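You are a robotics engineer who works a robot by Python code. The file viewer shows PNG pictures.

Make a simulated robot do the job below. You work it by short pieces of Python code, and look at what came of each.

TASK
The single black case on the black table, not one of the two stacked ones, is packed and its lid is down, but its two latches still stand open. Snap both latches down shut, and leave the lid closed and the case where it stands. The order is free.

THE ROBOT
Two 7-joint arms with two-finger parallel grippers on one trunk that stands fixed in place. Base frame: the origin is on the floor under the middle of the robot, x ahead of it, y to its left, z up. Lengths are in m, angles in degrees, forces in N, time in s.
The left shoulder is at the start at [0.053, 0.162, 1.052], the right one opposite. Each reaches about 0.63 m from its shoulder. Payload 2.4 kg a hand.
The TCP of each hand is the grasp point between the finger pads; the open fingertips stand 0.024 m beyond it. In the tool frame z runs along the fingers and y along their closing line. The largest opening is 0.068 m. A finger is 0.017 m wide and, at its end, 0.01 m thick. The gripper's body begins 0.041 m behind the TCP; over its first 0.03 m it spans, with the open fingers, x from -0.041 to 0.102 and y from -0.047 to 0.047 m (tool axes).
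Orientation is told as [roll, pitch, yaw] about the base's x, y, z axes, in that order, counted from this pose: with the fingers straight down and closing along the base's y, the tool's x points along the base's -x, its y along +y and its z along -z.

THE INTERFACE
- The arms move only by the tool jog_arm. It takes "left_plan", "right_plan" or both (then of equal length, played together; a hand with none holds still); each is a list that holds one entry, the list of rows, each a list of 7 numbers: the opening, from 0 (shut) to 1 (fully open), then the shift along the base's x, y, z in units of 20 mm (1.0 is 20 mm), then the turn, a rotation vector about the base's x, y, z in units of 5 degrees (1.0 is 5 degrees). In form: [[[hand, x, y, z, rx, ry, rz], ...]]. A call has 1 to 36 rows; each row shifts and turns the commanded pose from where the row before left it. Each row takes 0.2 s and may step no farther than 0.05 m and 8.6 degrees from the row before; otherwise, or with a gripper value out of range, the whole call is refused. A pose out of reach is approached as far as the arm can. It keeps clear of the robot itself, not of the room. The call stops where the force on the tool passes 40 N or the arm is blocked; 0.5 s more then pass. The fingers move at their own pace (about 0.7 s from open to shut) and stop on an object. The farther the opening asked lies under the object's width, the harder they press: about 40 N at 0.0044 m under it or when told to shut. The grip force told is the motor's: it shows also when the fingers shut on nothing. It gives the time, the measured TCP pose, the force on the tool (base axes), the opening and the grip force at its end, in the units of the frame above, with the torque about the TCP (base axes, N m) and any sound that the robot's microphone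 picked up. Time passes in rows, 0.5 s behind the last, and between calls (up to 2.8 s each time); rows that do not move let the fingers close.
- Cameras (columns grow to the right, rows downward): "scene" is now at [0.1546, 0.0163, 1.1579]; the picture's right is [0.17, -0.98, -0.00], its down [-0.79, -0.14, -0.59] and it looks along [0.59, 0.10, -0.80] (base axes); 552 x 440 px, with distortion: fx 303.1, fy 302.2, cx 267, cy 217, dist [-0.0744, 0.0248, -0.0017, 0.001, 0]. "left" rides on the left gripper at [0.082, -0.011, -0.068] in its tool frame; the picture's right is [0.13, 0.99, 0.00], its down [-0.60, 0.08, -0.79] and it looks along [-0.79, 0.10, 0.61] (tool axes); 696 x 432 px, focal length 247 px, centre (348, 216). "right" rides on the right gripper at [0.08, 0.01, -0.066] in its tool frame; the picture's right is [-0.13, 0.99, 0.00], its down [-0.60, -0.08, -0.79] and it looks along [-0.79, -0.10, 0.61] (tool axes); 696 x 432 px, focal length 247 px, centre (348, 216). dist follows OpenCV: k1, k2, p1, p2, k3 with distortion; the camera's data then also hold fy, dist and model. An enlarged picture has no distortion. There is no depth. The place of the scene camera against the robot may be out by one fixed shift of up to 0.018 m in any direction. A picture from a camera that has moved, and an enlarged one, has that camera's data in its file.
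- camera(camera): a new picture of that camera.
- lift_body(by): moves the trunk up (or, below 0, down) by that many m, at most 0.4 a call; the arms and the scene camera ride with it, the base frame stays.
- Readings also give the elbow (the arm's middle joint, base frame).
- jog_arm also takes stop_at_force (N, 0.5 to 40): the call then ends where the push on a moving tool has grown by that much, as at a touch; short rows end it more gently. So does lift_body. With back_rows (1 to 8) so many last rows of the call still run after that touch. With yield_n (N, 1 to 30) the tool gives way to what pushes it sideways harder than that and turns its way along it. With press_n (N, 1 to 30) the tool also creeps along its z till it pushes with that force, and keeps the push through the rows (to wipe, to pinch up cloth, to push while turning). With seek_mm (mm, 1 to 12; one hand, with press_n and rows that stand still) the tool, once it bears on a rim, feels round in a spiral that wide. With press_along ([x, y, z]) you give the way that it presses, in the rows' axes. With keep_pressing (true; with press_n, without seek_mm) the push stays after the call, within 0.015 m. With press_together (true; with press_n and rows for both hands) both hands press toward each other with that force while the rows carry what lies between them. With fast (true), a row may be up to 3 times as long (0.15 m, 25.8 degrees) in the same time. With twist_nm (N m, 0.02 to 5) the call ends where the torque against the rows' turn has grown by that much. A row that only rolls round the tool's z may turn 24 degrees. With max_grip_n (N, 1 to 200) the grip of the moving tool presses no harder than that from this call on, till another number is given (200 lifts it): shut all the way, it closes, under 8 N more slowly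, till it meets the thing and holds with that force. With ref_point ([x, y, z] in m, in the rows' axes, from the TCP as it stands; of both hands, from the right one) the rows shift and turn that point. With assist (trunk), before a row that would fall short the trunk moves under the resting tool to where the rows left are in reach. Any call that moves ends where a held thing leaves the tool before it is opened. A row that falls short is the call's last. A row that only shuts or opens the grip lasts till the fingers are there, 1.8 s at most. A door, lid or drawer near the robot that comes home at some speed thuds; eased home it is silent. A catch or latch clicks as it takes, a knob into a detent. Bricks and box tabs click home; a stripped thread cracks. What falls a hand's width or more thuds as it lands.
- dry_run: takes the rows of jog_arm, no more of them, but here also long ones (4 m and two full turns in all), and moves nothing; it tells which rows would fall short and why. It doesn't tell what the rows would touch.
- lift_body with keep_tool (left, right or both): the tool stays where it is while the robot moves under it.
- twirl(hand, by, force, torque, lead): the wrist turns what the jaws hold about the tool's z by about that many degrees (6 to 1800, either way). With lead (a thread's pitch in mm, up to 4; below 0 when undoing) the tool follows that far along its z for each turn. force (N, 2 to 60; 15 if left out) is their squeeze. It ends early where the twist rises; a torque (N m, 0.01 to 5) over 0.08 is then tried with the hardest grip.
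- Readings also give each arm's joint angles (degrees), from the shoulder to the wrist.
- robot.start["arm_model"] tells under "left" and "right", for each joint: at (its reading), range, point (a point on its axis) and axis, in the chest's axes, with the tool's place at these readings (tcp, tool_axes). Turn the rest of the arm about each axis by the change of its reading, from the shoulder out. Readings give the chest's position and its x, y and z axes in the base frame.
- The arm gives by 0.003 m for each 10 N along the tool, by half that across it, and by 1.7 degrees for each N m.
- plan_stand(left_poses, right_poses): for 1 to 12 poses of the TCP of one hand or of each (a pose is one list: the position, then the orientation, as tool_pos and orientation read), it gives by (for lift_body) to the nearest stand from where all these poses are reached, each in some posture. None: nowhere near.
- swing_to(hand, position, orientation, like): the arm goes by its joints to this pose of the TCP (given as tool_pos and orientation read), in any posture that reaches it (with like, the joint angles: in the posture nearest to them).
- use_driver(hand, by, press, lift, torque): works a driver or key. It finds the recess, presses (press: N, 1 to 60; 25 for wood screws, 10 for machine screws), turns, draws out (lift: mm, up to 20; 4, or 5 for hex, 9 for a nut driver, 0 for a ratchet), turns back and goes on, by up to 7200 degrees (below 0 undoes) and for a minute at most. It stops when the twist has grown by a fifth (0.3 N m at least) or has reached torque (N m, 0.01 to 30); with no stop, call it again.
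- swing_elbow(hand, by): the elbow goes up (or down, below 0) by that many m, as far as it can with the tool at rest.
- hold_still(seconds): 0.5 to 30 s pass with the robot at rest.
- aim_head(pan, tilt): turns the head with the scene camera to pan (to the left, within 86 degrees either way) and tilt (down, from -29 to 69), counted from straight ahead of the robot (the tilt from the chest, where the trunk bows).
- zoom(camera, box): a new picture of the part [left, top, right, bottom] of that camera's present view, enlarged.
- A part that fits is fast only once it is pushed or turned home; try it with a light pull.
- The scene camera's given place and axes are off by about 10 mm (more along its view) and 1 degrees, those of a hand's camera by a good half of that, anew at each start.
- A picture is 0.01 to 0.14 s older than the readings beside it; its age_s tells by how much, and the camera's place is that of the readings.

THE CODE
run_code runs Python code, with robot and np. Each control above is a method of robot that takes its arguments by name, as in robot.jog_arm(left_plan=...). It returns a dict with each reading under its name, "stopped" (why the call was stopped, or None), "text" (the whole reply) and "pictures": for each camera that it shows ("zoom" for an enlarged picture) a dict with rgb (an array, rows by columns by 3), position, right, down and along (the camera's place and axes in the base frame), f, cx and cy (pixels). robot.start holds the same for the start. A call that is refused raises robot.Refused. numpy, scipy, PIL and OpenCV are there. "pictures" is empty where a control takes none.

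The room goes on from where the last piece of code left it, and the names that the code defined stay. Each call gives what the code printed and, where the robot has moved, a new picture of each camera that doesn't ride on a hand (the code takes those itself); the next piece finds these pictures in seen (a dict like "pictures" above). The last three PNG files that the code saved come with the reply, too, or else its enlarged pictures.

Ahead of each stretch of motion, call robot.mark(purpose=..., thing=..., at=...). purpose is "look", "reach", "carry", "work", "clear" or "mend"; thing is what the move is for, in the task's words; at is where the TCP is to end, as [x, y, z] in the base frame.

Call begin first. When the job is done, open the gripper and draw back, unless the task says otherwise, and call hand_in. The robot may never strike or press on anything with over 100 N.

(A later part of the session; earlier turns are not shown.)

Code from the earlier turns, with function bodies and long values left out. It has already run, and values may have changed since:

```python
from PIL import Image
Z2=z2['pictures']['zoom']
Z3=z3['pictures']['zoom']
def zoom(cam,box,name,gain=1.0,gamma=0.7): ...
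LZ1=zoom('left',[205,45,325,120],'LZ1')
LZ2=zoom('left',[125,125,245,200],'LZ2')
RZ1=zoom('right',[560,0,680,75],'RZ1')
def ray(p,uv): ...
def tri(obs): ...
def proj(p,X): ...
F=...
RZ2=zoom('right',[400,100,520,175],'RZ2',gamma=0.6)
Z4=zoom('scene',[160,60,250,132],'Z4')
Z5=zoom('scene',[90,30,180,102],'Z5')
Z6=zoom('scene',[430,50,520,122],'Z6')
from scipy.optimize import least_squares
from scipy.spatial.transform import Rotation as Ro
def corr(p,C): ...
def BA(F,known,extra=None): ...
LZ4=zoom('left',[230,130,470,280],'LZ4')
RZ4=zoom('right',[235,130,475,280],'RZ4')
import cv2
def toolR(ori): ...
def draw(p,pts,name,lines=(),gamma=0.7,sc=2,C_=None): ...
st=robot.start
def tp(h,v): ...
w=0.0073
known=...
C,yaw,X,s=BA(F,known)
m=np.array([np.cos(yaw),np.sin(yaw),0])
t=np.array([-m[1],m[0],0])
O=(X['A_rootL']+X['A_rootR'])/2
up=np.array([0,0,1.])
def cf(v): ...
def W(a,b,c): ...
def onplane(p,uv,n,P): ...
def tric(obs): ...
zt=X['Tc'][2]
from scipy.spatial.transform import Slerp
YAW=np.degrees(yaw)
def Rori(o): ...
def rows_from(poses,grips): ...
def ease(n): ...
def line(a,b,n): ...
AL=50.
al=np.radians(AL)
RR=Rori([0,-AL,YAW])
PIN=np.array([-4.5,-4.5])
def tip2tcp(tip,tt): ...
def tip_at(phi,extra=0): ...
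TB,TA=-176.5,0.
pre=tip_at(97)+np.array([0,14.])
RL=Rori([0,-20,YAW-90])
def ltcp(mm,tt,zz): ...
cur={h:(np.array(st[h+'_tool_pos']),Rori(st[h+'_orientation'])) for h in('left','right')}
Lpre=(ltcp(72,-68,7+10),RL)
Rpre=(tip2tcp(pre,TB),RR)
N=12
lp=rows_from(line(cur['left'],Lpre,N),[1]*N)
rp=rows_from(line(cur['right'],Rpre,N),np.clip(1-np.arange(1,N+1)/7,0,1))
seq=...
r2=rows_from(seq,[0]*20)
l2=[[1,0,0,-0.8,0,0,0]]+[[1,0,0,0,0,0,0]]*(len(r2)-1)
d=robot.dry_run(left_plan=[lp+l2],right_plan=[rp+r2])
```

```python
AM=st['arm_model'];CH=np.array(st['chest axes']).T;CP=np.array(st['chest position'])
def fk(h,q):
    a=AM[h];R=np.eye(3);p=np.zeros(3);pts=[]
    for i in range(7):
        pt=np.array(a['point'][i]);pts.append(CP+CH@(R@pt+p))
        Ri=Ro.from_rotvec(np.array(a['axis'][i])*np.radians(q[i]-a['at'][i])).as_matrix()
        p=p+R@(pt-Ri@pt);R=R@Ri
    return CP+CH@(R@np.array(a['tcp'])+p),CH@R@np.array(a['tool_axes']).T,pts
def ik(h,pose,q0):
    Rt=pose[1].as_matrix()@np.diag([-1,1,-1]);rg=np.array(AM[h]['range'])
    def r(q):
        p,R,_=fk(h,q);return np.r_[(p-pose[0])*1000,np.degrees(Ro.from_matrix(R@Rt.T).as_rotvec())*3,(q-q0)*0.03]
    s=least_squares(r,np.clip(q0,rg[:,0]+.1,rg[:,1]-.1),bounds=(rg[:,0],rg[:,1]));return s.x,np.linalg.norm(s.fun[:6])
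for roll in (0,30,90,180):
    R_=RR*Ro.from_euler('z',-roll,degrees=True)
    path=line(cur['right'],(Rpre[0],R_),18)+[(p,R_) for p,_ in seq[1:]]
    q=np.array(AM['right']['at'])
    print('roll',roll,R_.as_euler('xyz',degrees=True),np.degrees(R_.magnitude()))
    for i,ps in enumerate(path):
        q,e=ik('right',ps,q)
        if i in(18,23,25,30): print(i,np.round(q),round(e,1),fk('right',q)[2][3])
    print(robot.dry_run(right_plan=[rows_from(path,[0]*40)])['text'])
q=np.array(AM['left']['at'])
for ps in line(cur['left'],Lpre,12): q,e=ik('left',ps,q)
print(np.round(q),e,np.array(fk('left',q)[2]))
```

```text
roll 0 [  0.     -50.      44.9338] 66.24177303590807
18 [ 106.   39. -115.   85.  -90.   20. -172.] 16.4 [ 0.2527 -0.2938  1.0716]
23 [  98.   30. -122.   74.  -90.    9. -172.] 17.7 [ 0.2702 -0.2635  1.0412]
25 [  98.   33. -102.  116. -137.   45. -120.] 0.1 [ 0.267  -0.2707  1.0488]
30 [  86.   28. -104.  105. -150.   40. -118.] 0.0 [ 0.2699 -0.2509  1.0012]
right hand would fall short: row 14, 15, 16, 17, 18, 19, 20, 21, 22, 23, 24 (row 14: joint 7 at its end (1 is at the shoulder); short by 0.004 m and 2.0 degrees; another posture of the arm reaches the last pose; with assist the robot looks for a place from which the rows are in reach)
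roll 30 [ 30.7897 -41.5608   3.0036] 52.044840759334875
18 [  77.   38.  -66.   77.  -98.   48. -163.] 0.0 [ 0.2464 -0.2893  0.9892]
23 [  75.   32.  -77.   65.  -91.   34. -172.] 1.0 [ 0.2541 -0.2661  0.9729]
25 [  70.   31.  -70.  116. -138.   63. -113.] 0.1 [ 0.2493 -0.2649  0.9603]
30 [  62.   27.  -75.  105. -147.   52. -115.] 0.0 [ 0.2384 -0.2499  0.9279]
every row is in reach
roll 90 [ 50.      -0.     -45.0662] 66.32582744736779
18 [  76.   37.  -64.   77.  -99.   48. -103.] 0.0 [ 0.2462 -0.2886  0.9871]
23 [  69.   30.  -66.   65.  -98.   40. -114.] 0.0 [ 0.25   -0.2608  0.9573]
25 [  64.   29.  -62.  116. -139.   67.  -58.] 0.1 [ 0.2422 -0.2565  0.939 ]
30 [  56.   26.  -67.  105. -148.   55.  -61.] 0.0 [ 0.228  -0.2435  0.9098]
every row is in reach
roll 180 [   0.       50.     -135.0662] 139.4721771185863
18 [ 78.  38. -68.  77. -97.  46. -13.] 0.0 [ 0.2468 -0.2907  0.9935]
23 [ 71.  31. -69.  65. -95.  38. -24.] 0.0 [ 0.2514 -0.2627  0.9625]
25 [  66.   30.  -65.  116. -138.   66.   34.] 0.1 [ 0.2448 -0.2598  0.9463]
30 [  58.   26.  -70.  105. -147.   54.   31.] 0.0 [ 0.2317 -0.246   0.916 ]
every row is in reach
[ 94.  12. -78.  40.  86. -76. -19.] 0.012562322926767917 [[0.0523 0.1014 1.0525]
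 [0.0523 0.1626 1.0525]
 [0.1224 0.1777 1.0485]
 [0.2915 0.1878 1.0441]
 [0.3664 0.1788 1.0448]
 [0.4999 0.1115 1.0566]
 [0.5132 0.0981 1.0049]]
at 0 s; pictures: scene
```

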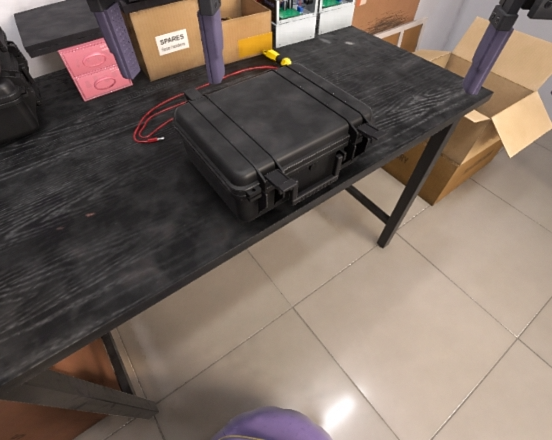

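```python
RR=Rori([AL,0,YAW-90]);HW=9.8
def tip_at(phi,extra=0):
    f=np.radians(phi);a=np.array([-np.sin(f),-np.cos(f)]);n=np.array([-np.cos(f),np.sin(f)])
    s_=np.interp(phi,[0,10,20,40,70,97],[35+7.5,34.5+8.5,33+9.2,37,30.5,27.5])
    return PIN+s_*a+(6.7+HW*abs(np.cos(f+al))-extra)*n
pre=tip_at(97)+np.array([0,14.])
Rpre=(tip2tcp(pre,TB),RR)
N=12
lp=rows_from(line(cur['left'],Lpre,N),[1]*N)
rp=rows_from(line(cur['right'],Rpre,N),np.clip(1-np.arange(1,N+1)/7,0,1))
d=robot.dry_run(left_plan=[lp],right_plan=[rp])['text'];print(d)
if 'every row' in d:
    robot.mark(purpose='reach',thing="the case's right latch (left hand to the lid)",at=[float(v) for v in Rpre[0]])
    r=robot.jog_arm(left_plan=[lp],right_plan=[rp]);print(r['text'],Lpre[0],Rpre[0])
    cur={'left':Lpre,'right':Rpre}
    R1=robot.camera(camera='right')['pictures']['right'];R1['cam']=2
    L1=robot.camera(camera='left')['pictures']['left'];L1['cam']=1
    pts=[X[k] for k in X if k[0] in 'AB' and k!='Bx']
    draw(R1,pts[6:],'R1');draw(L1,pts,'L1')
```

```text
every row is in reach
time_s: 3.5
left_tool_pos: [0.5401, 0.0709, 0.9016]
left_orientation: [0.2, -19.9, -45.2]
left_contact_force: [0.5, 1.2, -0.7]
left_wrist_torque: [0.01, 0.01, -0.01]
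left_finger_gap: 0.068
left_grasp_force: 0.0
left_joint angles: [96.3, 15.6, -83.3, 46.7, 89.3, -74.0, -14.8]
left_elbow: [0.2936, 0.2017, 1.0487]
right_tool_pos: [0.5306, -0.0908, 0.9004]
right_orientation: [49.9, 0.3, -44.7]
right_contact_force: [-0.2, 0.0, -0.3]
right_wrist_torque: [-0.02, -0.01, 0.03]
right_finger_gap: 0.0
right_grasp_force: 30.3
right_joint angles: [80.3, 39.9, -71.8, 80.7, -96.5, 44.8, -100.0]
right_elbow: [0.2475, -0.2953, 1.0001]
left joints allow a turn about the tool's z of: [150.0, -190.0]
right joints allow a turn about the tool's z of: [280.0, -70.0]
trunk travel left (down, up): [-0.267, 0.582]
chest position: [0.0402, -0.0, 1.0544]
chest axes: [[0.99, 0.0001, -0.1414], [0.0, 1.0, 0.0005], [0.1414, -0.0005, 0.99]]
head pan, tilt: [10.0, 53.2] [0.5401 0.0712 0.9007] [ 0.5325 -0.0915  0.9017]
at 4 s; pictures: scene, R1.png, L1.png
```

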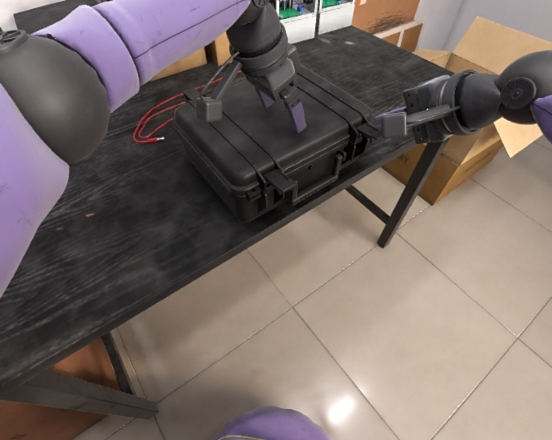

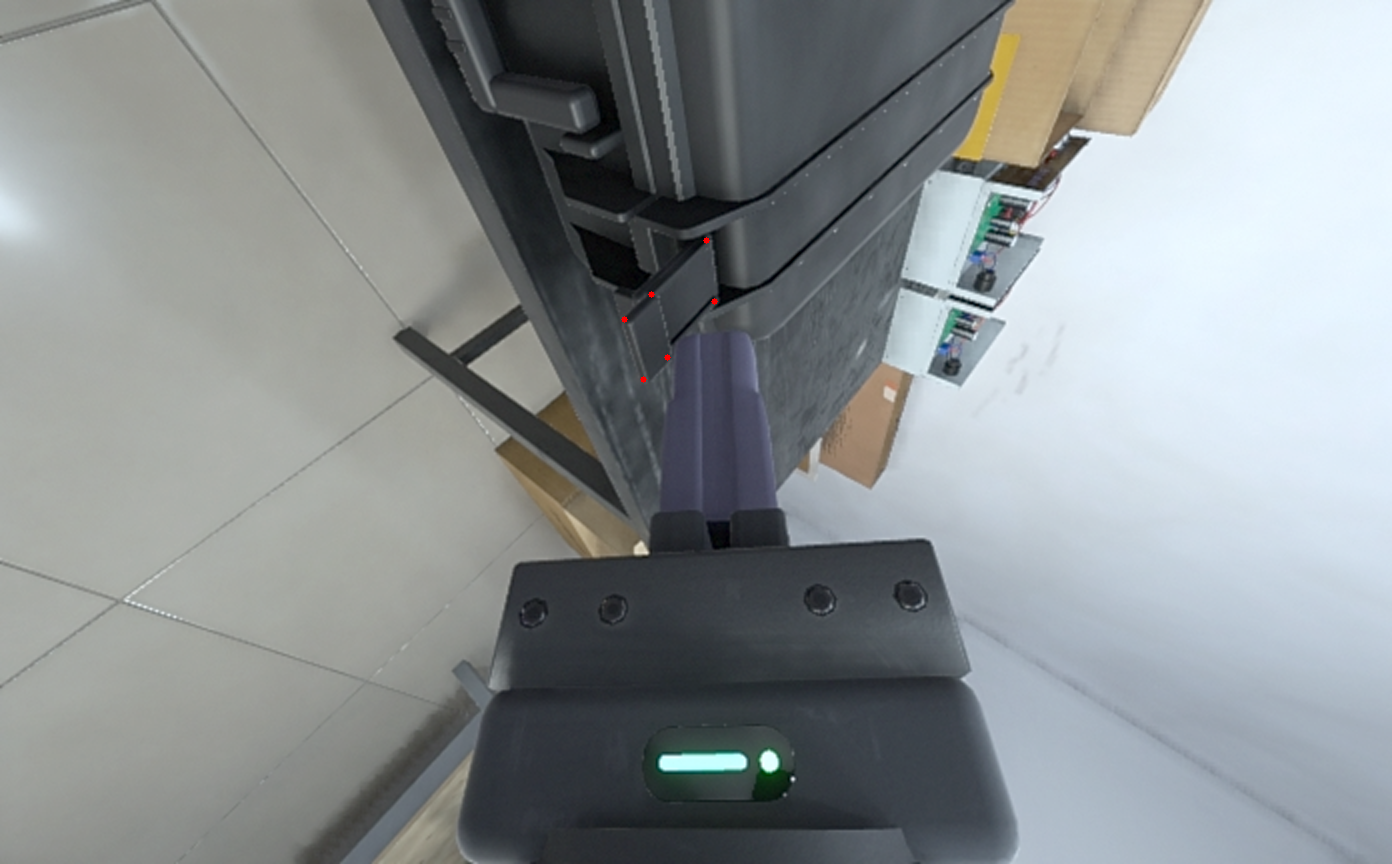

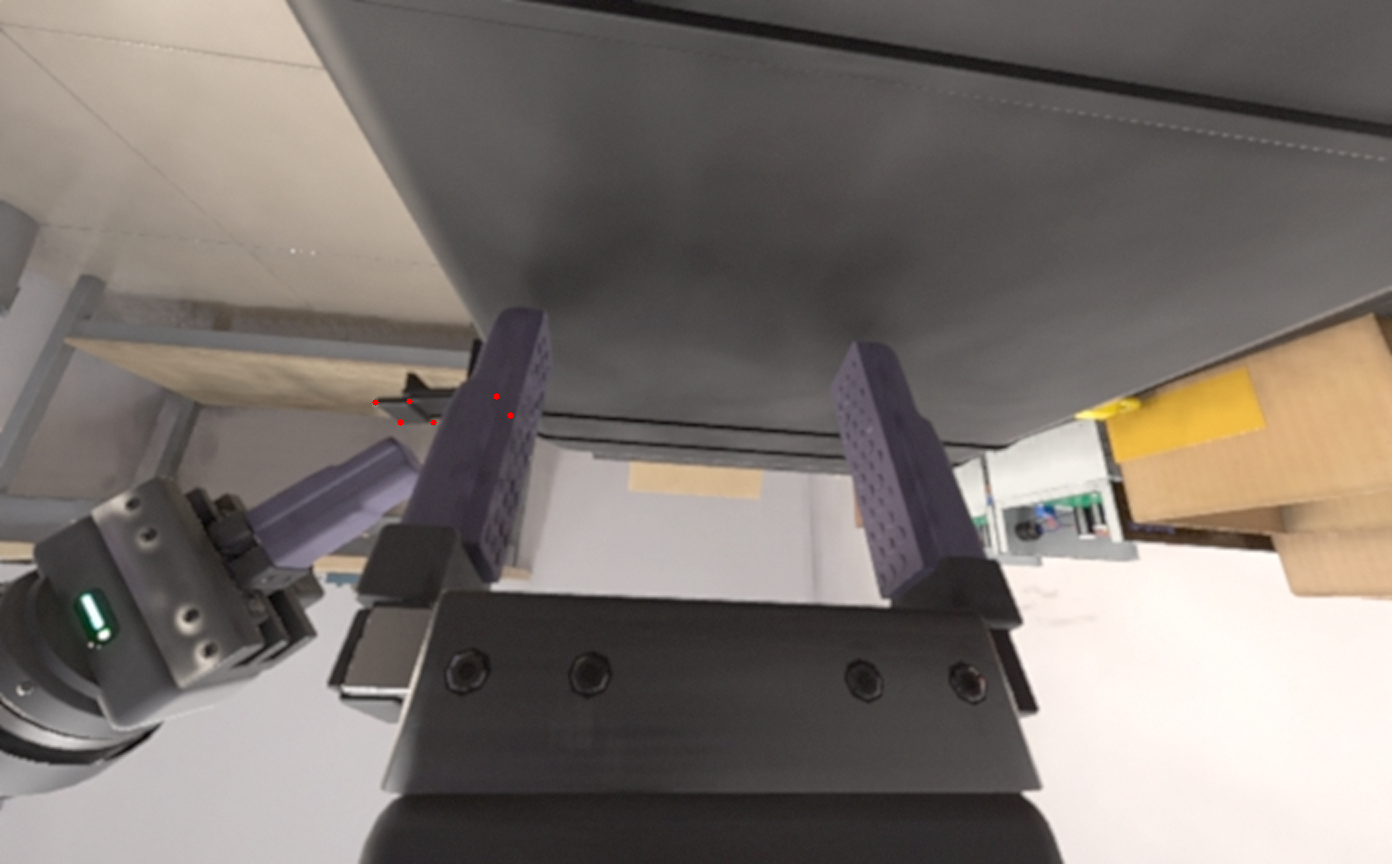

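```python
robot.mark(purpose='work',thing='lid of the single black case (hold it down)',at=[float(v) for v in Lpre[0]-np.array([0,0,0.011])])
rows=[[1,0,0,-0.22,0,0,0],[1,0,0,-0.15,0,0,0]]+[[1,0,0,0,0,0,0]]*5
r=robot.jog_arm(left_plan=[rows],press_n=18,press_along=[0,0,-1],keep_pressing=True);print(r['text'])
RZ5=zoom('right',[260,85,440,200],'RZ5');RZ5['cam']=2
Rt=toolR(r['right_orientation']);P=np.array(r['right_tool_pos'])
draw(RZ5,[P+Rt@np.array([a,b,0.024]) for a in(0.0073,) for b in(-0.0098,0,0.0098)]+[W(-4.5,-164.5,-4.5)]+pts[6:],'RZ5')
```

```text
time_s: 5.2
left_tool_pos: [0.5401, 0.0699, 0.8953]
left_orientation: [0.0, -20.3, -45.0]
left_contact_force: [2.7, -0.3, 17.6]
left_mean force: [2.89, -0.55, 21.18]
left_still pressing with: 18
left_wrist_torque: [-0.12, 0.08, -0.02]
left_finger_gap: 0.0678
left_grasp_force: 0.0
left_joint angles: [95.3, 15.2, -82.7, 45.6, 88.9, -73.2, -15.7]
left_elbow: [0.2902, 0.2026, 1.0448]
right_tool_pos: [0.5307, -0.0907, 0.9011]
right_orientation: [49.9, 0.3, -44.9]
right_contact_force: [0.3, -0.4, 0.1]
right_mean force: [-0.12, 0.25, -0.03]
right_wrist_torque: [0.03, 0.0, 0.0]
right_finger_gap: 0.0
right_grasp_force: 30.9
right_joint angles: [80.4, 39.6, -71.7, 80.0, -96.2, 44.9, -100.4]
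right_elbow: [0.2457, -0.2938, 0.9998]
left joints allow a turn about the tool's z of: [150.0, -190.0]
trunk travel left (down, up): [-0.267, 0.582]
chest position: [0.038, -0.0006, 1.054]
chest axes: [[0.9902, 0.0002, -0.1394], [0.0, 1.0, 0.0011], [0.1394, -0.0011, 0.9902]]
head pan, tilt: [10.0, 53.2]
RZ5 (432, 696, 3) 928.5 340.5 492.1
at 5 s; pictures: scene, RZ5.png
```

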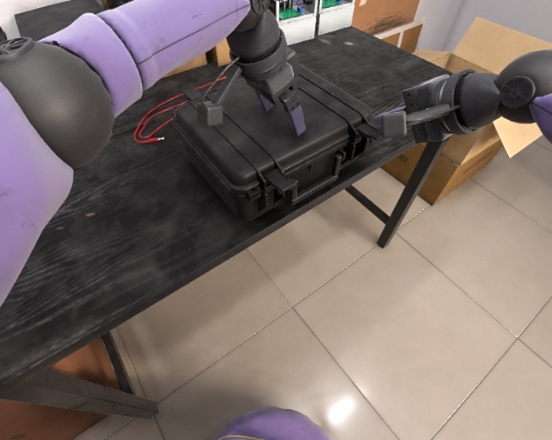

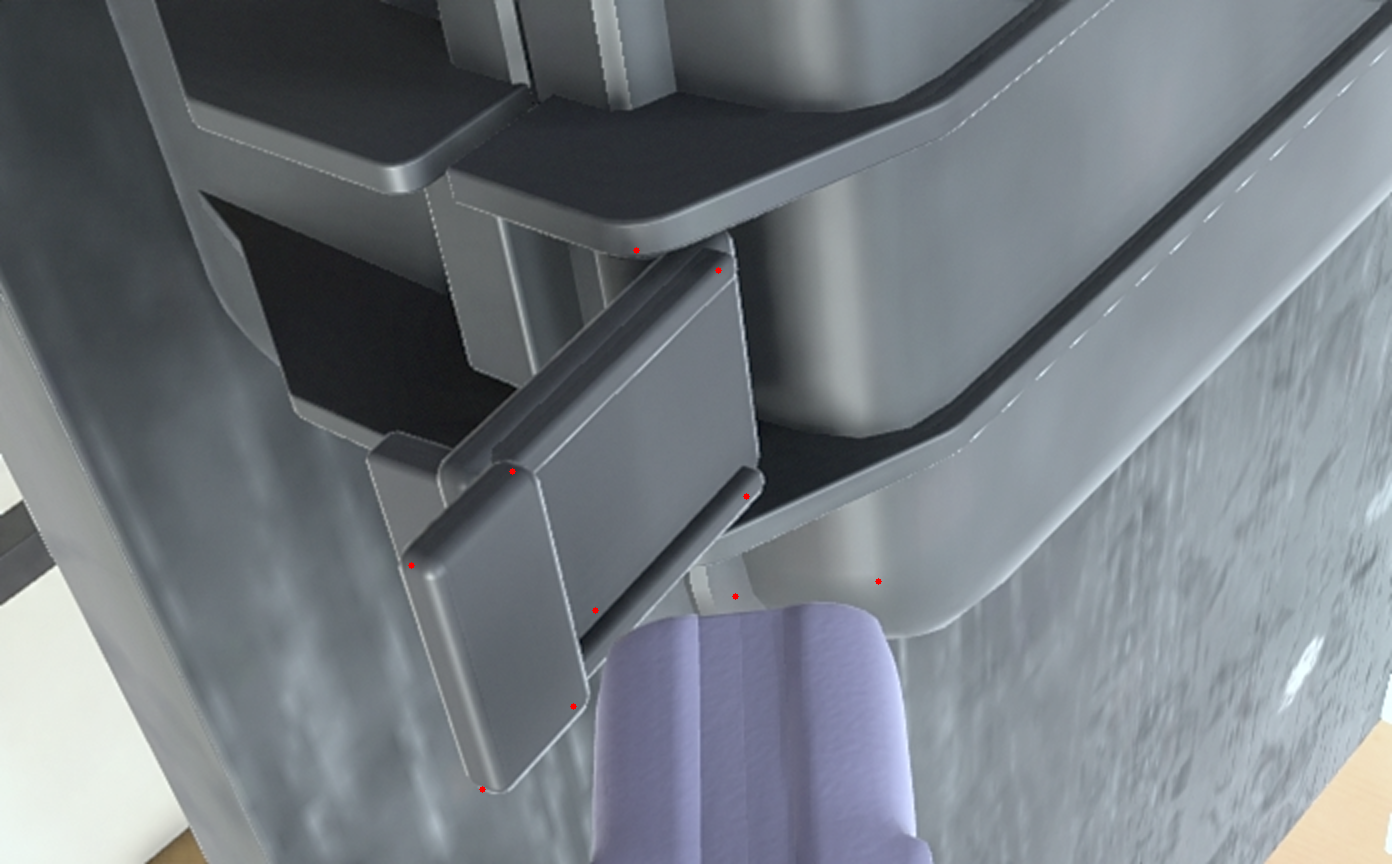

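```python
def arc(tt,over=3.0):
    ps=[tip_at(97)+np.array([0,9.]),tip_at(97)+np.array([0,4.5])]+[tip_at(f) for f in (97,90,83,76,69,63,57,51,45,39,33,27,21,15,10,5,0)]+[tip_at(0,over)]
    return [(tip2tcp(p,tt),RR) for p in ps]
path=[(np.array(r['right_tool_pos']),RR)]+arc(TB)
rows=rows_from(path,[0]*40);print(np.round(np.linalg.norm(np.array(rows)[:,1:4],axis=1)*20,1))
robot.mark(purpose='work',thing='right latch (snap it down shut)',at=[float(v) for v in path[-1][0]])
r=robot.jog_arm(right_plan=[rows],stop_at_force=30);print(r['text']);print(cf(np.array(r['right_tool_pos'])),cf(path[-1][0]))
RZ6=zoom('right',[260,85,460,215],'RZ6');RZ6['cam']=2
L2=robot.camera(camera='left')['pictures']['left'];L2['cam']=1
draw(RZ6,[],'RZ6');draw(L2,[],'L2')
```

```text
[4.8 4.5 4.5 4.8 5.  5.1 5.3 4.9 5.  5.1 5.2 5.  3.8 4.  4.2 3.9 3.3 3.1
 3.2 3. ]
time_s: 9.8
left_tool_pos: [0.54, 0.0699, 0.8952]
left_orientation: [0.1, -20.4, -45.0]
left_contact_force: [4.9, 1.4, 17.9]
left_still pressing with: 18
left_wrist_torque: [-0.18, 0.08, -0.03]
left_finger_gap: 0.0678
left_grasp_force: 0.1
left_joint angles: [95.2, 15.0, -82.6, 44.8, 89.0, -73.1, -16.2]
left_elbow: [0.2892, 0.2012, 1.0455]
right_tool_pos: [0.5413, -0.0849, 0.828]
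right_orientation: [49.9, 0.3, -45.5]
right_contact_force: [-7.0, -6.4, 0.4]
right_wrist_torque: [-0.02, 0.06, 0.01]
right_finger_gap: 0.0
right_grasp_force: 31.3
right_joint angles: [72.2, 32.6, -72.8, 67.9, -95.6, 36.2, -109.9]
right_elbow: [0.2511, -0.2693, 0.9665]
right joints allow a turn about the tool's z of: [290.0, -60.0]
trunk travel left (down, up): [-0.267, 0.582]
chest position: [0.0372, -0.0017, 1.0552]
chest axes: [[0.9904, -0.0002, -0.1381], [0.0004, 1.0, 0.0016], [0.1381, -0.0016, 0.9904]]
head pan, tilt: [10.0, 53.2]
heard: click
[ -37.4 -178.   -30.6] [ -32.9 -176.5  -31.6]
RZ6 (432, 696, 3) 821.3 308.1 435.3
at 10 s; pictures: scene, RZ6.png, L2.png
```

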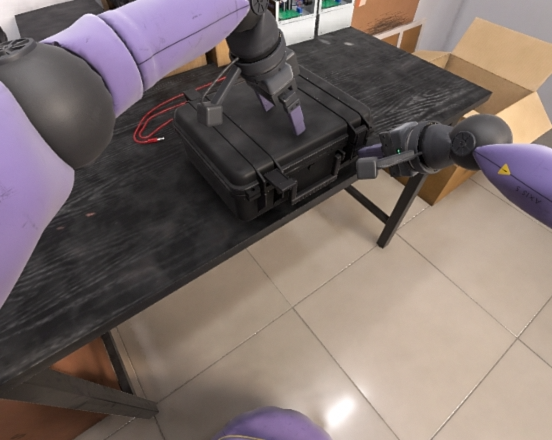

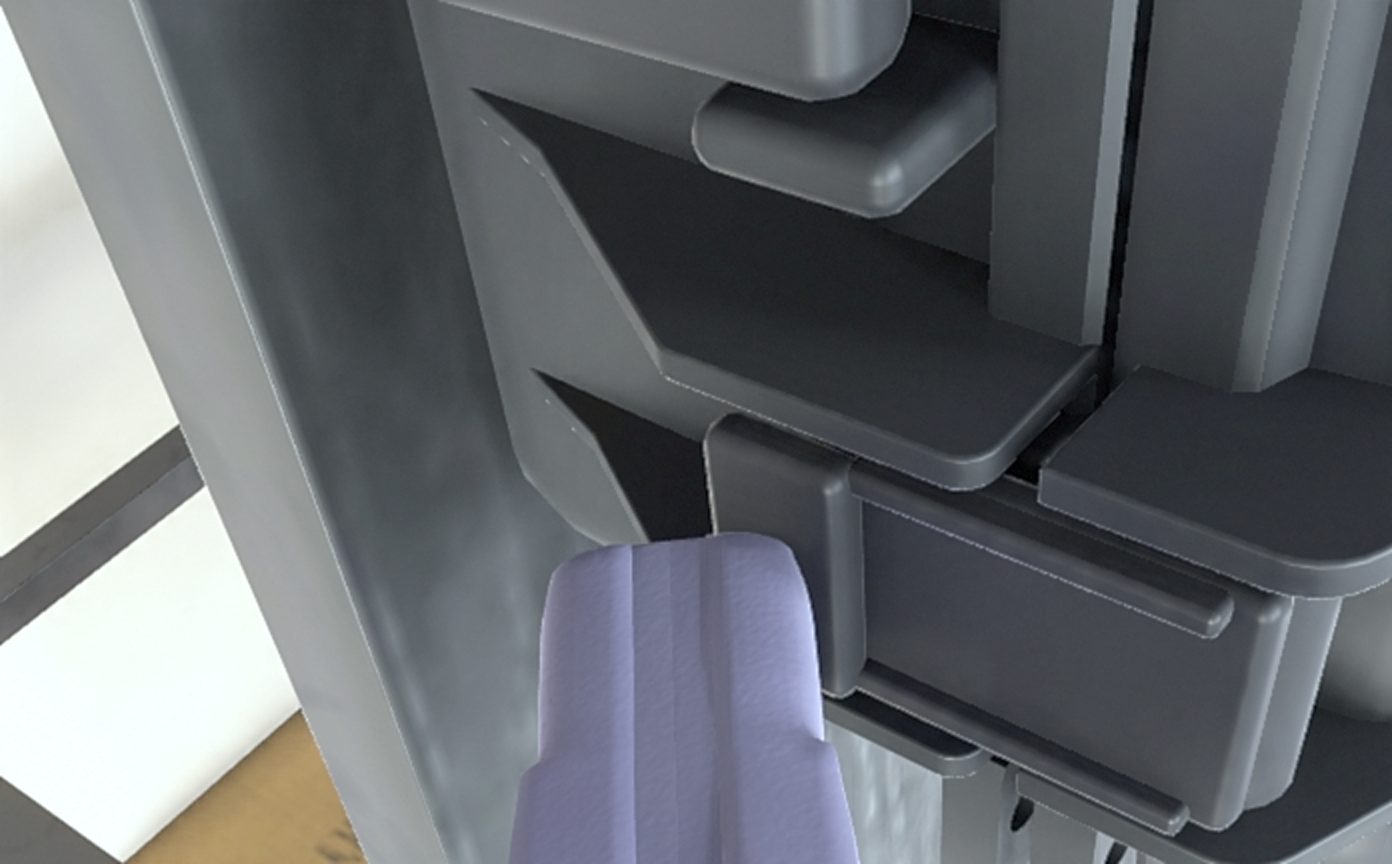

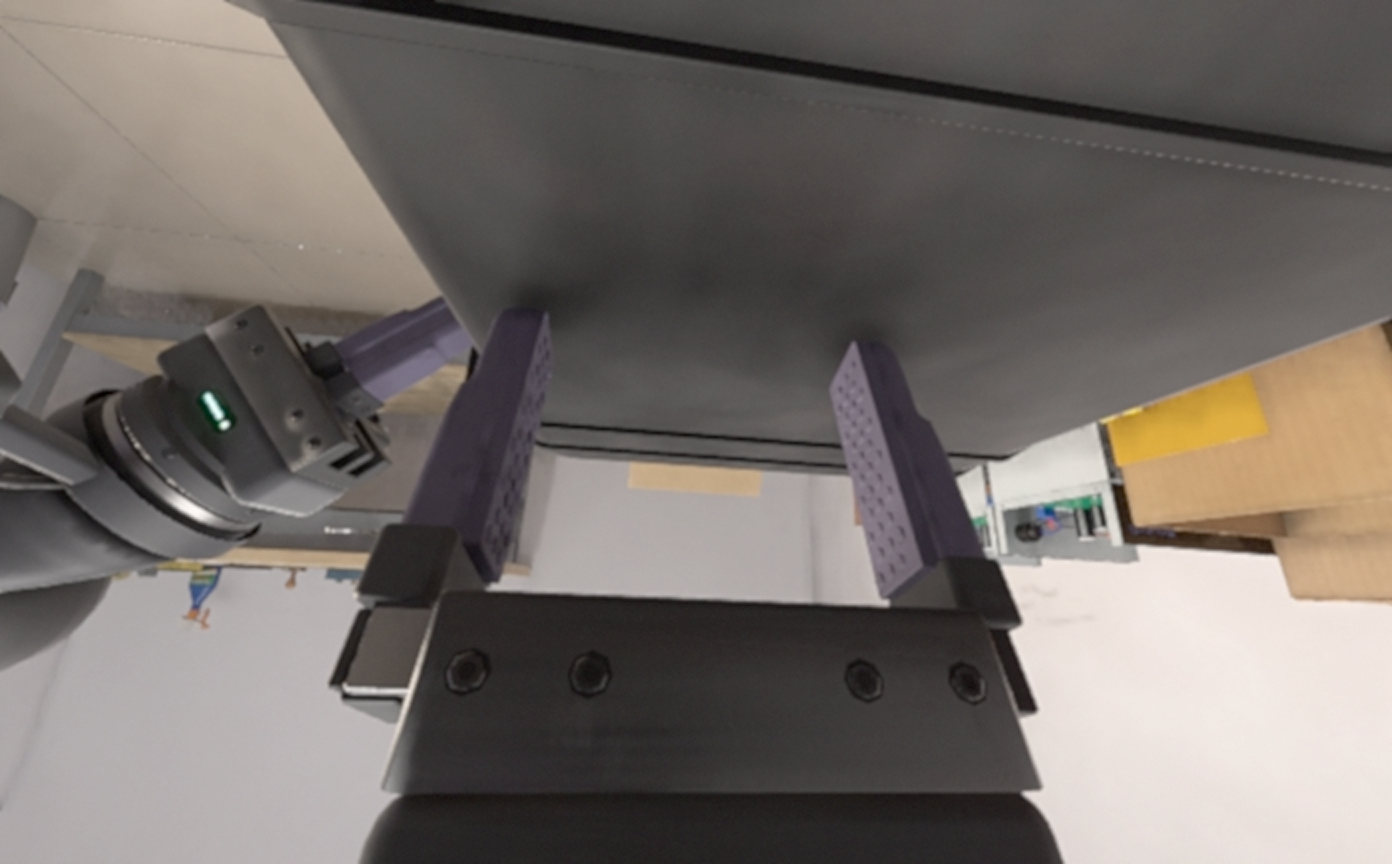

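```python
a_=cf(onplane(RZ6,(430,243),t,W(0,-166,0)));b_=cf(onplane(RZ6,(607,309),t,W(0,-166,0)));print('ridge',a_,b_,np.degrees(np.arctan2(b_[0]-a_[0],b_[2]-a_[2])))
a_=cf(onplane(RZ6,(333,188),t,W(0,-162,0)));b_=cf(onplane(RZ6,(470,243),t,W(0,-162,0)));print('rib',a_,b_,np.degrees(np.arctan2(b_[0]-a_[0],b_[2]-a_[2])))
def bez(Ps,n):
    u=np.linspace(0,1,400)[:,None];c=(1-u)**3*Ps[0]+3*(1-u)**2*u*Ps[1]+3*(1-u)*u**2*Ps[2]+u**3*Ps[3]
    s_=np.r_[0,np.cumsum(np.linalg.norm(np.diff(c,axis=0),axis=1))];s_/=s_[-1]
    return [np.array([np.interp(e,s_,c[:,i]) for i in range(3)]) for e in ease(n)]
P0=path[-1][0];P3=tip2tcp(pre,TA)
pp=bez([P0,W(-72,-176,-15),W(-60,-100,72),P3],10);print(np.array([cf(p) for p in pp]))
rows=rows_from([(p,RR) for p in pp],[0]*40)
d=robot.dry_run(right_plan=[rows])['text'];print(d)
if 'every row' in d:
    robot.mark(purpose='reach',thing='left latch',at=[float(v) for v in P3])
    r=robot.jog_arm(right_plan=[rows]);print(r['text']);print(cf(np.array(r['right_tool_pos'])),cf(P3))
    RZ7=zoom('right',[240,70,460,207],'RZ7');RZ7['cam']=2
    draw(RZ7,pts[:6]+[X['hole']],'RZ7')
```

```text
ridge [ -10.3 -166.   -34.5] [  -9.4 -166.    -6.6] 1.8476102659945965
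rib [ -11.1 -162.   -51.9] [ -11.3 -162.   -26.8] -0.4565304140990513
[[ -32.9 -176.5  -31.6]
 [ -42.3 -174.5  -25.5]
 [ -51.7 -165.9  -12.6]
 [ -57.4 -150.4    3.8]
 [ -59.6 -129.5   20.2]
 [ -59.2 -104.9   34.2]
 [ -57.2  -78.3   43.9]
 [ -54.5  -52.2   48.5]
 [ -51.8  -29.    48.5]
 [ -49.7  -11.1   45.8]
 [ -48.4    0.    43.1]]
every row is in reach
time_s: 12.9
left_tool_pos: [0.54, 0.0699, 0.8953]
left_orientation: [0.0, -20.3, -45.0]
left_contact_force: [2.1, 0.2, 17.1]
left_still pressing with: 18
left_wrist_torque: [-0.15, 0.07, -0.01]
left_finger_gap: 0.0678
left_grasp_force: 0.1
left_joint angles: [95.3, 15.0, -82.6, 45.3, 88.8, -73.2, -15.7]
left_elbow: [0.2892, 0.2012, 1.0455]
right_tool_pos: [0.4081, 0.0325, 0.9016]
right_orientation: [50.1, 0.1, -45.1]
right_contact_force: [0.2, -0.3, 0.0]
right_wrist_torque: [0.03, -0.02, -0.02]
right_finger_gap: 0.0
right_grasp_force: 30.9
right_joint angles: [75.8, 32.4, -75.7, 117.4, -137.3, 60.3, -47.7]
right_elbow: [0.2573, -0.2704, 0.9768]
right joints allow a turn about the tool's z of: [270.0, -200.0]
trunk travel left (down, up): [-0.267, 0.582]
chest position: [0.0381, -0.0014, 1.0552]
chest axes: [[0.9903, 0.0001, -0.1392], [0.0, 1.0, 0.0004], [0.1392, -0.0004, 0.9903]]
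head pan, tilt: [10.0, 53.2]
[-48.8  -0.9  43. ] [-48.4   0.   43.1]
RZ7 (432, 696, 3) 779.4 341.7 460.4
at 13 s; pictures: scene, RZ7.png
```

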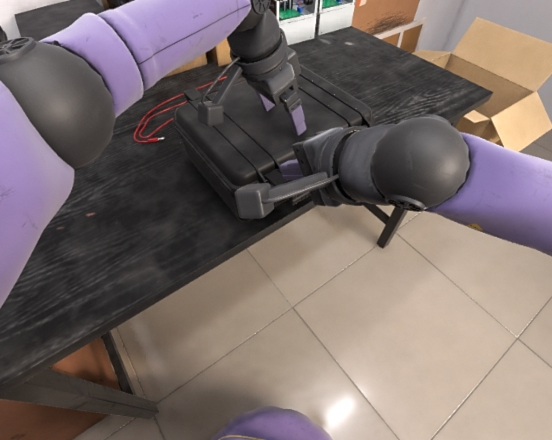

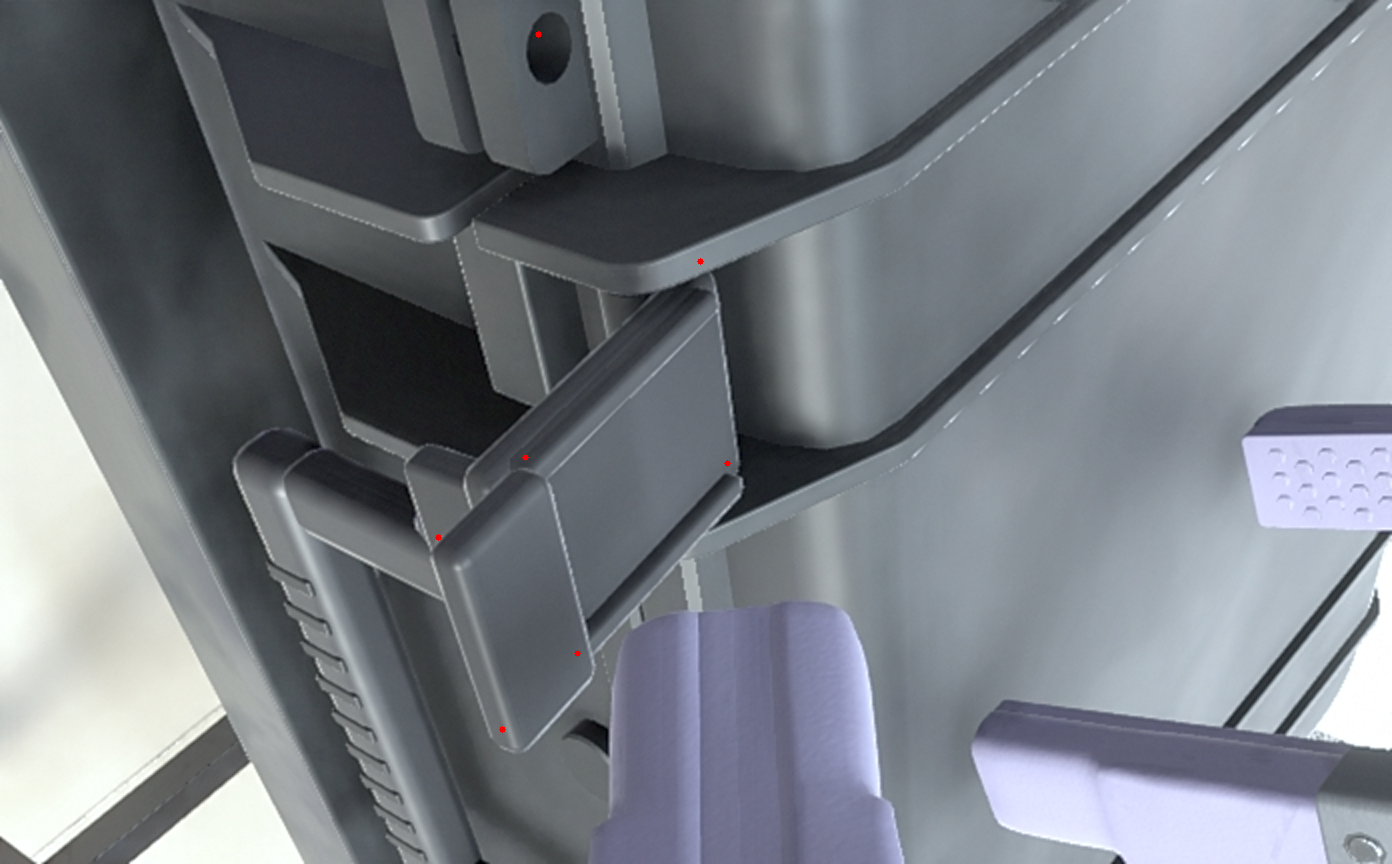

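```python
path=[(P3,RR)]+arc(-1.0,over=4.0)
rows=rows_from(path,[0]*40)
d=robot.dry_run(right_plan=[rows])['text'];print(d)
if 'every row' in d:
    robot.mark(purpose='work',thing='left latch (snap it down shut)',at=[float(v) for v in path[-1][0]])
    r=robot.jog_arm(right_plan=[rows],stop_at_force=30);print(r['text']);print(cf(np.array(r['right_tool_pos'])),cf(path[-1][0]))
    RZ8=zoom('right',[260,85,460,215],'RZ8');RZ8['cam']=2
    draw(RZ8,[],'RZ8')
    Z7=zoom('scene',[315,105,405,177],'Z7');Z7['cam']=0
    draw(Z7,[],'Z7')
```

```text
every row is in reach
time_s: 17.3
left_tool_pos: [0.5399, 0.0699, 0.8953]
left_orientation: [0.2, -20.6, -45.0]
left_contact_force: [6.9, 0.8, 18.7]
left_still pressing with: 18
left_wrist_torque: [-0.22, 0.05, 0.03]
left_finger_gap: 0.0678
left_grasp_force: 0.0
left_joint angles: [95.2, 14.9, -82.5, 44.6, 88.9, -73.1, -16.2]
left_elbow: [0.2903, 0.2007, 1.0446]
right_tool_pos: [0.4159, 0.0415, 0.828]
right_orientation: [50.0, 0.0, -45.1]
right_contact_force: [-8.4, -6.0, 2.1]
right_wrist_torque: [-0.07, 0.01, 0.02]
right_finger_gap: 0.0
right_grasp_force: 30.4
right_joint angles: [66.1, 28.8, -79.9, 107.1, -148.0, 50.5, -49.4]
right_elbow: [0.246, -0.2566, 0.9428]
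right joints allow a turn about the tool's z of: [280.0, -180.0]
trunk travel left (down, up): [-0.267, 0.582]
chest position: [0.037, -0.0006, 1.0549]
chest axes: [[0.9905, -0.0001, -0.1378], [0.0003, 1.0, 0.0013], [0.1378, -0.0013, 0.9905]]
head pan, tilt: [10.0, 53.2]
heard: click
[-36.9   0.  -30.6] [-31.9  -1.  -31.6]
RZ8 (432, 696, 3) 821.3 308.1 435.3
Z7 (443, 552, 3) 1803.1 -286.0 681.6
at 17 s; pictures: scene, RZ8.png, Z7.png
```

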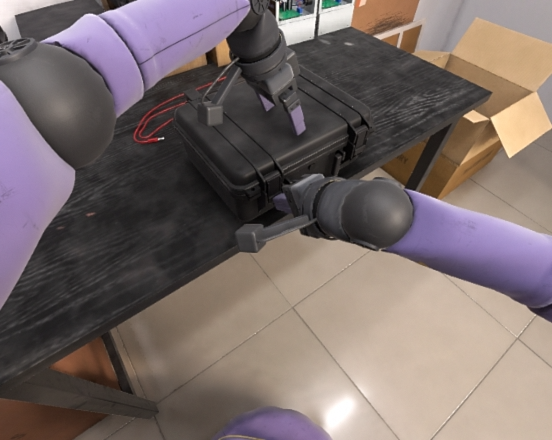

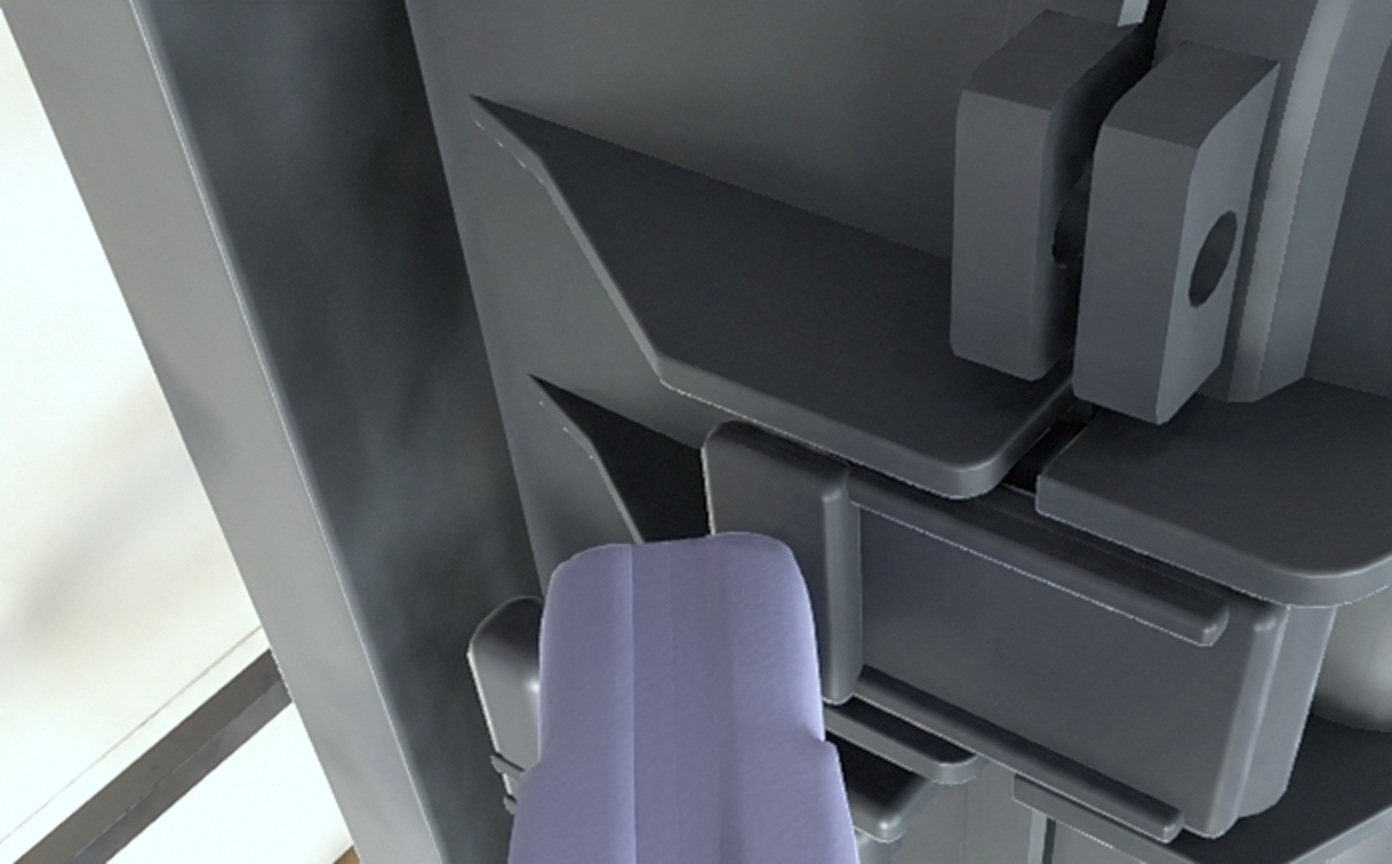

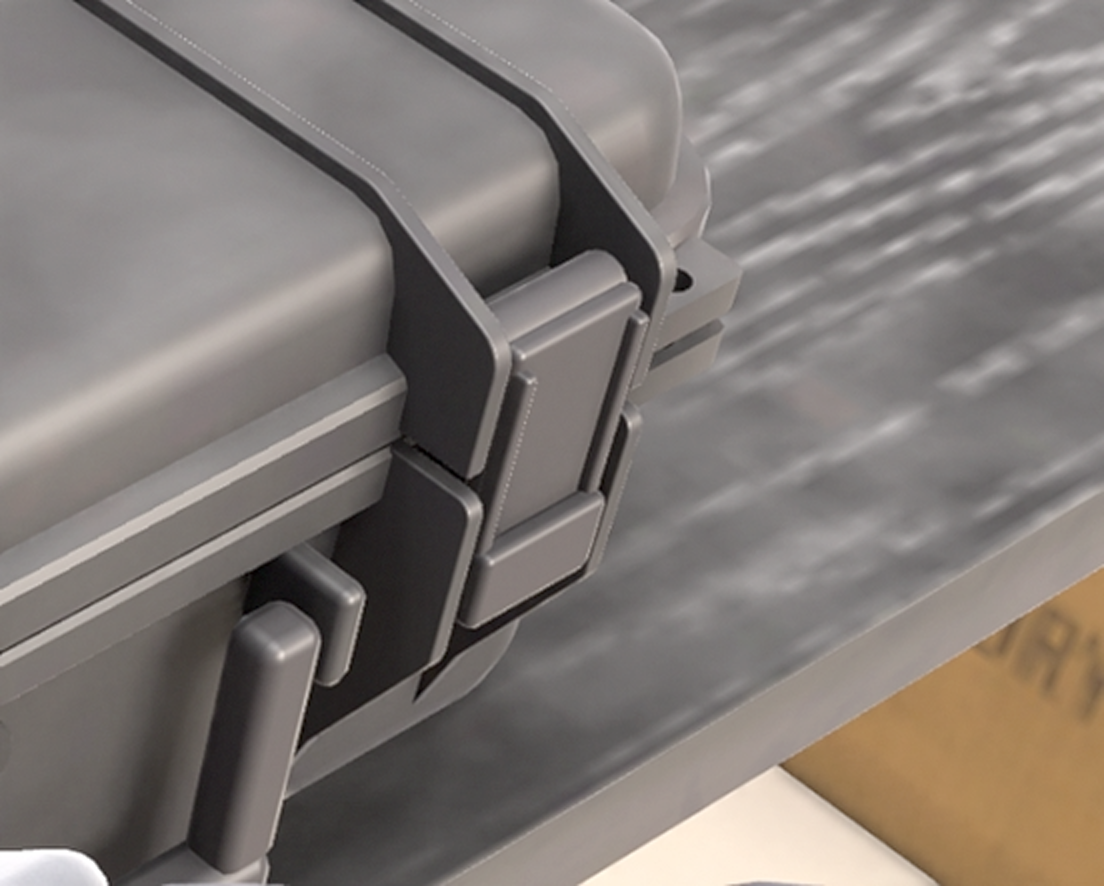

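```python
N=9
P0=path[-1][0];PE=W(-100,-95,55)
pp=bez([P0,W(-70,-1,-22),W(-92,-30,15),PE],N)
rp=rows_from([(p,RR) for p in pp],[0,0,0,0.25,0.5,0.75,1,1,1])
l0=np.array(r['left_tool_pos'])
lq=bez([l0,l0+[0,0,0.04],l0+[-0.02,0.02,0.08],l0+[-0.06,0.06,0.11]],N)
lp=rows_from([(p,RL) for p in lq],[1]*N)
d=robot.dry_run(left_plan=[lp],right_plan=[rp])['text'];print(d)
if 'every row' in d:
    robot.mark(purpose='clear',thing='the single black case',at=[float(v) for v in PE])
    r=robot.jog_arm(left_plan=[lp],right_plan=[rp]);print(r['text'])
    Z8=zoom('scene',[160,50,400,240],'Z8');Z8['cam']=0
    draw(Z8,[X[k] for k in('hole','H_bl','H_br','H_fl','H_fr')],'Z8')
    Z9=zoom('scene',[240,150,330,222],'Z9');Z9['cam']=0;draw(Z9,[X['hole']],'Z9')
    R3=robot.camera(camera='right')['pictures']['right'];R3['cam']=2;draw(R3,[],'R3')
```

```text
every row is in reach
time_s: 20.4
left_tool_pos: [0.4764, 0.1302, 0.9993]
left_orientation: [0.2, -19.9, -45.1]
left_contact_force: [1.0, 0.3, 0.3]
left_wrist_torque: [-0.01, -0.03, 0.0]
left_finger_gap: 0.0682
left_grasp_force: 0.0
left_joint angles: [105.6, 37.6, -77.3, 77.4, 93.5, -88.3, -4.1]
left_elbow: [0.2564, 0.2885, 1.0846]
right_tool_pos: [0.4377, -0.0736, 0.9124]
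right_orientation: [50.1, 0.3, -44.9]
right_contact_force: [0.2, -0.9, -0.1]
right_wrist_torque: [0.02, -0.01, 0.0]
right_finger_gap: 0.0678
right_grasp_force: 0.0
right_joint angles: [80.1, 53.8, -76.0, 115.3, -115.4, 45.8, -69.1]
right_elbow: [0.211, -0.3413, 1.0109]
left joints allow a turn about the tool's z of: [160.0, -180.0]
right joints allow a turn about the tool's z of: [300.0, -110.0]
trunk travel left (down, up): [-0.267, 0.582]
chest position: [0.0388, -0.0009, 1.0538]
chest axes: [[0.9901, 0.0, -0.1401], [0.0, 1.0, 0.0001], [0.1401, -0.0001, 0.9901]]
head pan, tilt: [10.0, 53.2]
Z8 (443, 552, 3) 677.1 246.1 387.6
Z9 (443, 552, 3) 1848.6 165.5 411.9
at 20 s; pictures: scene, Z8.png, Z9.png, R3.png
```

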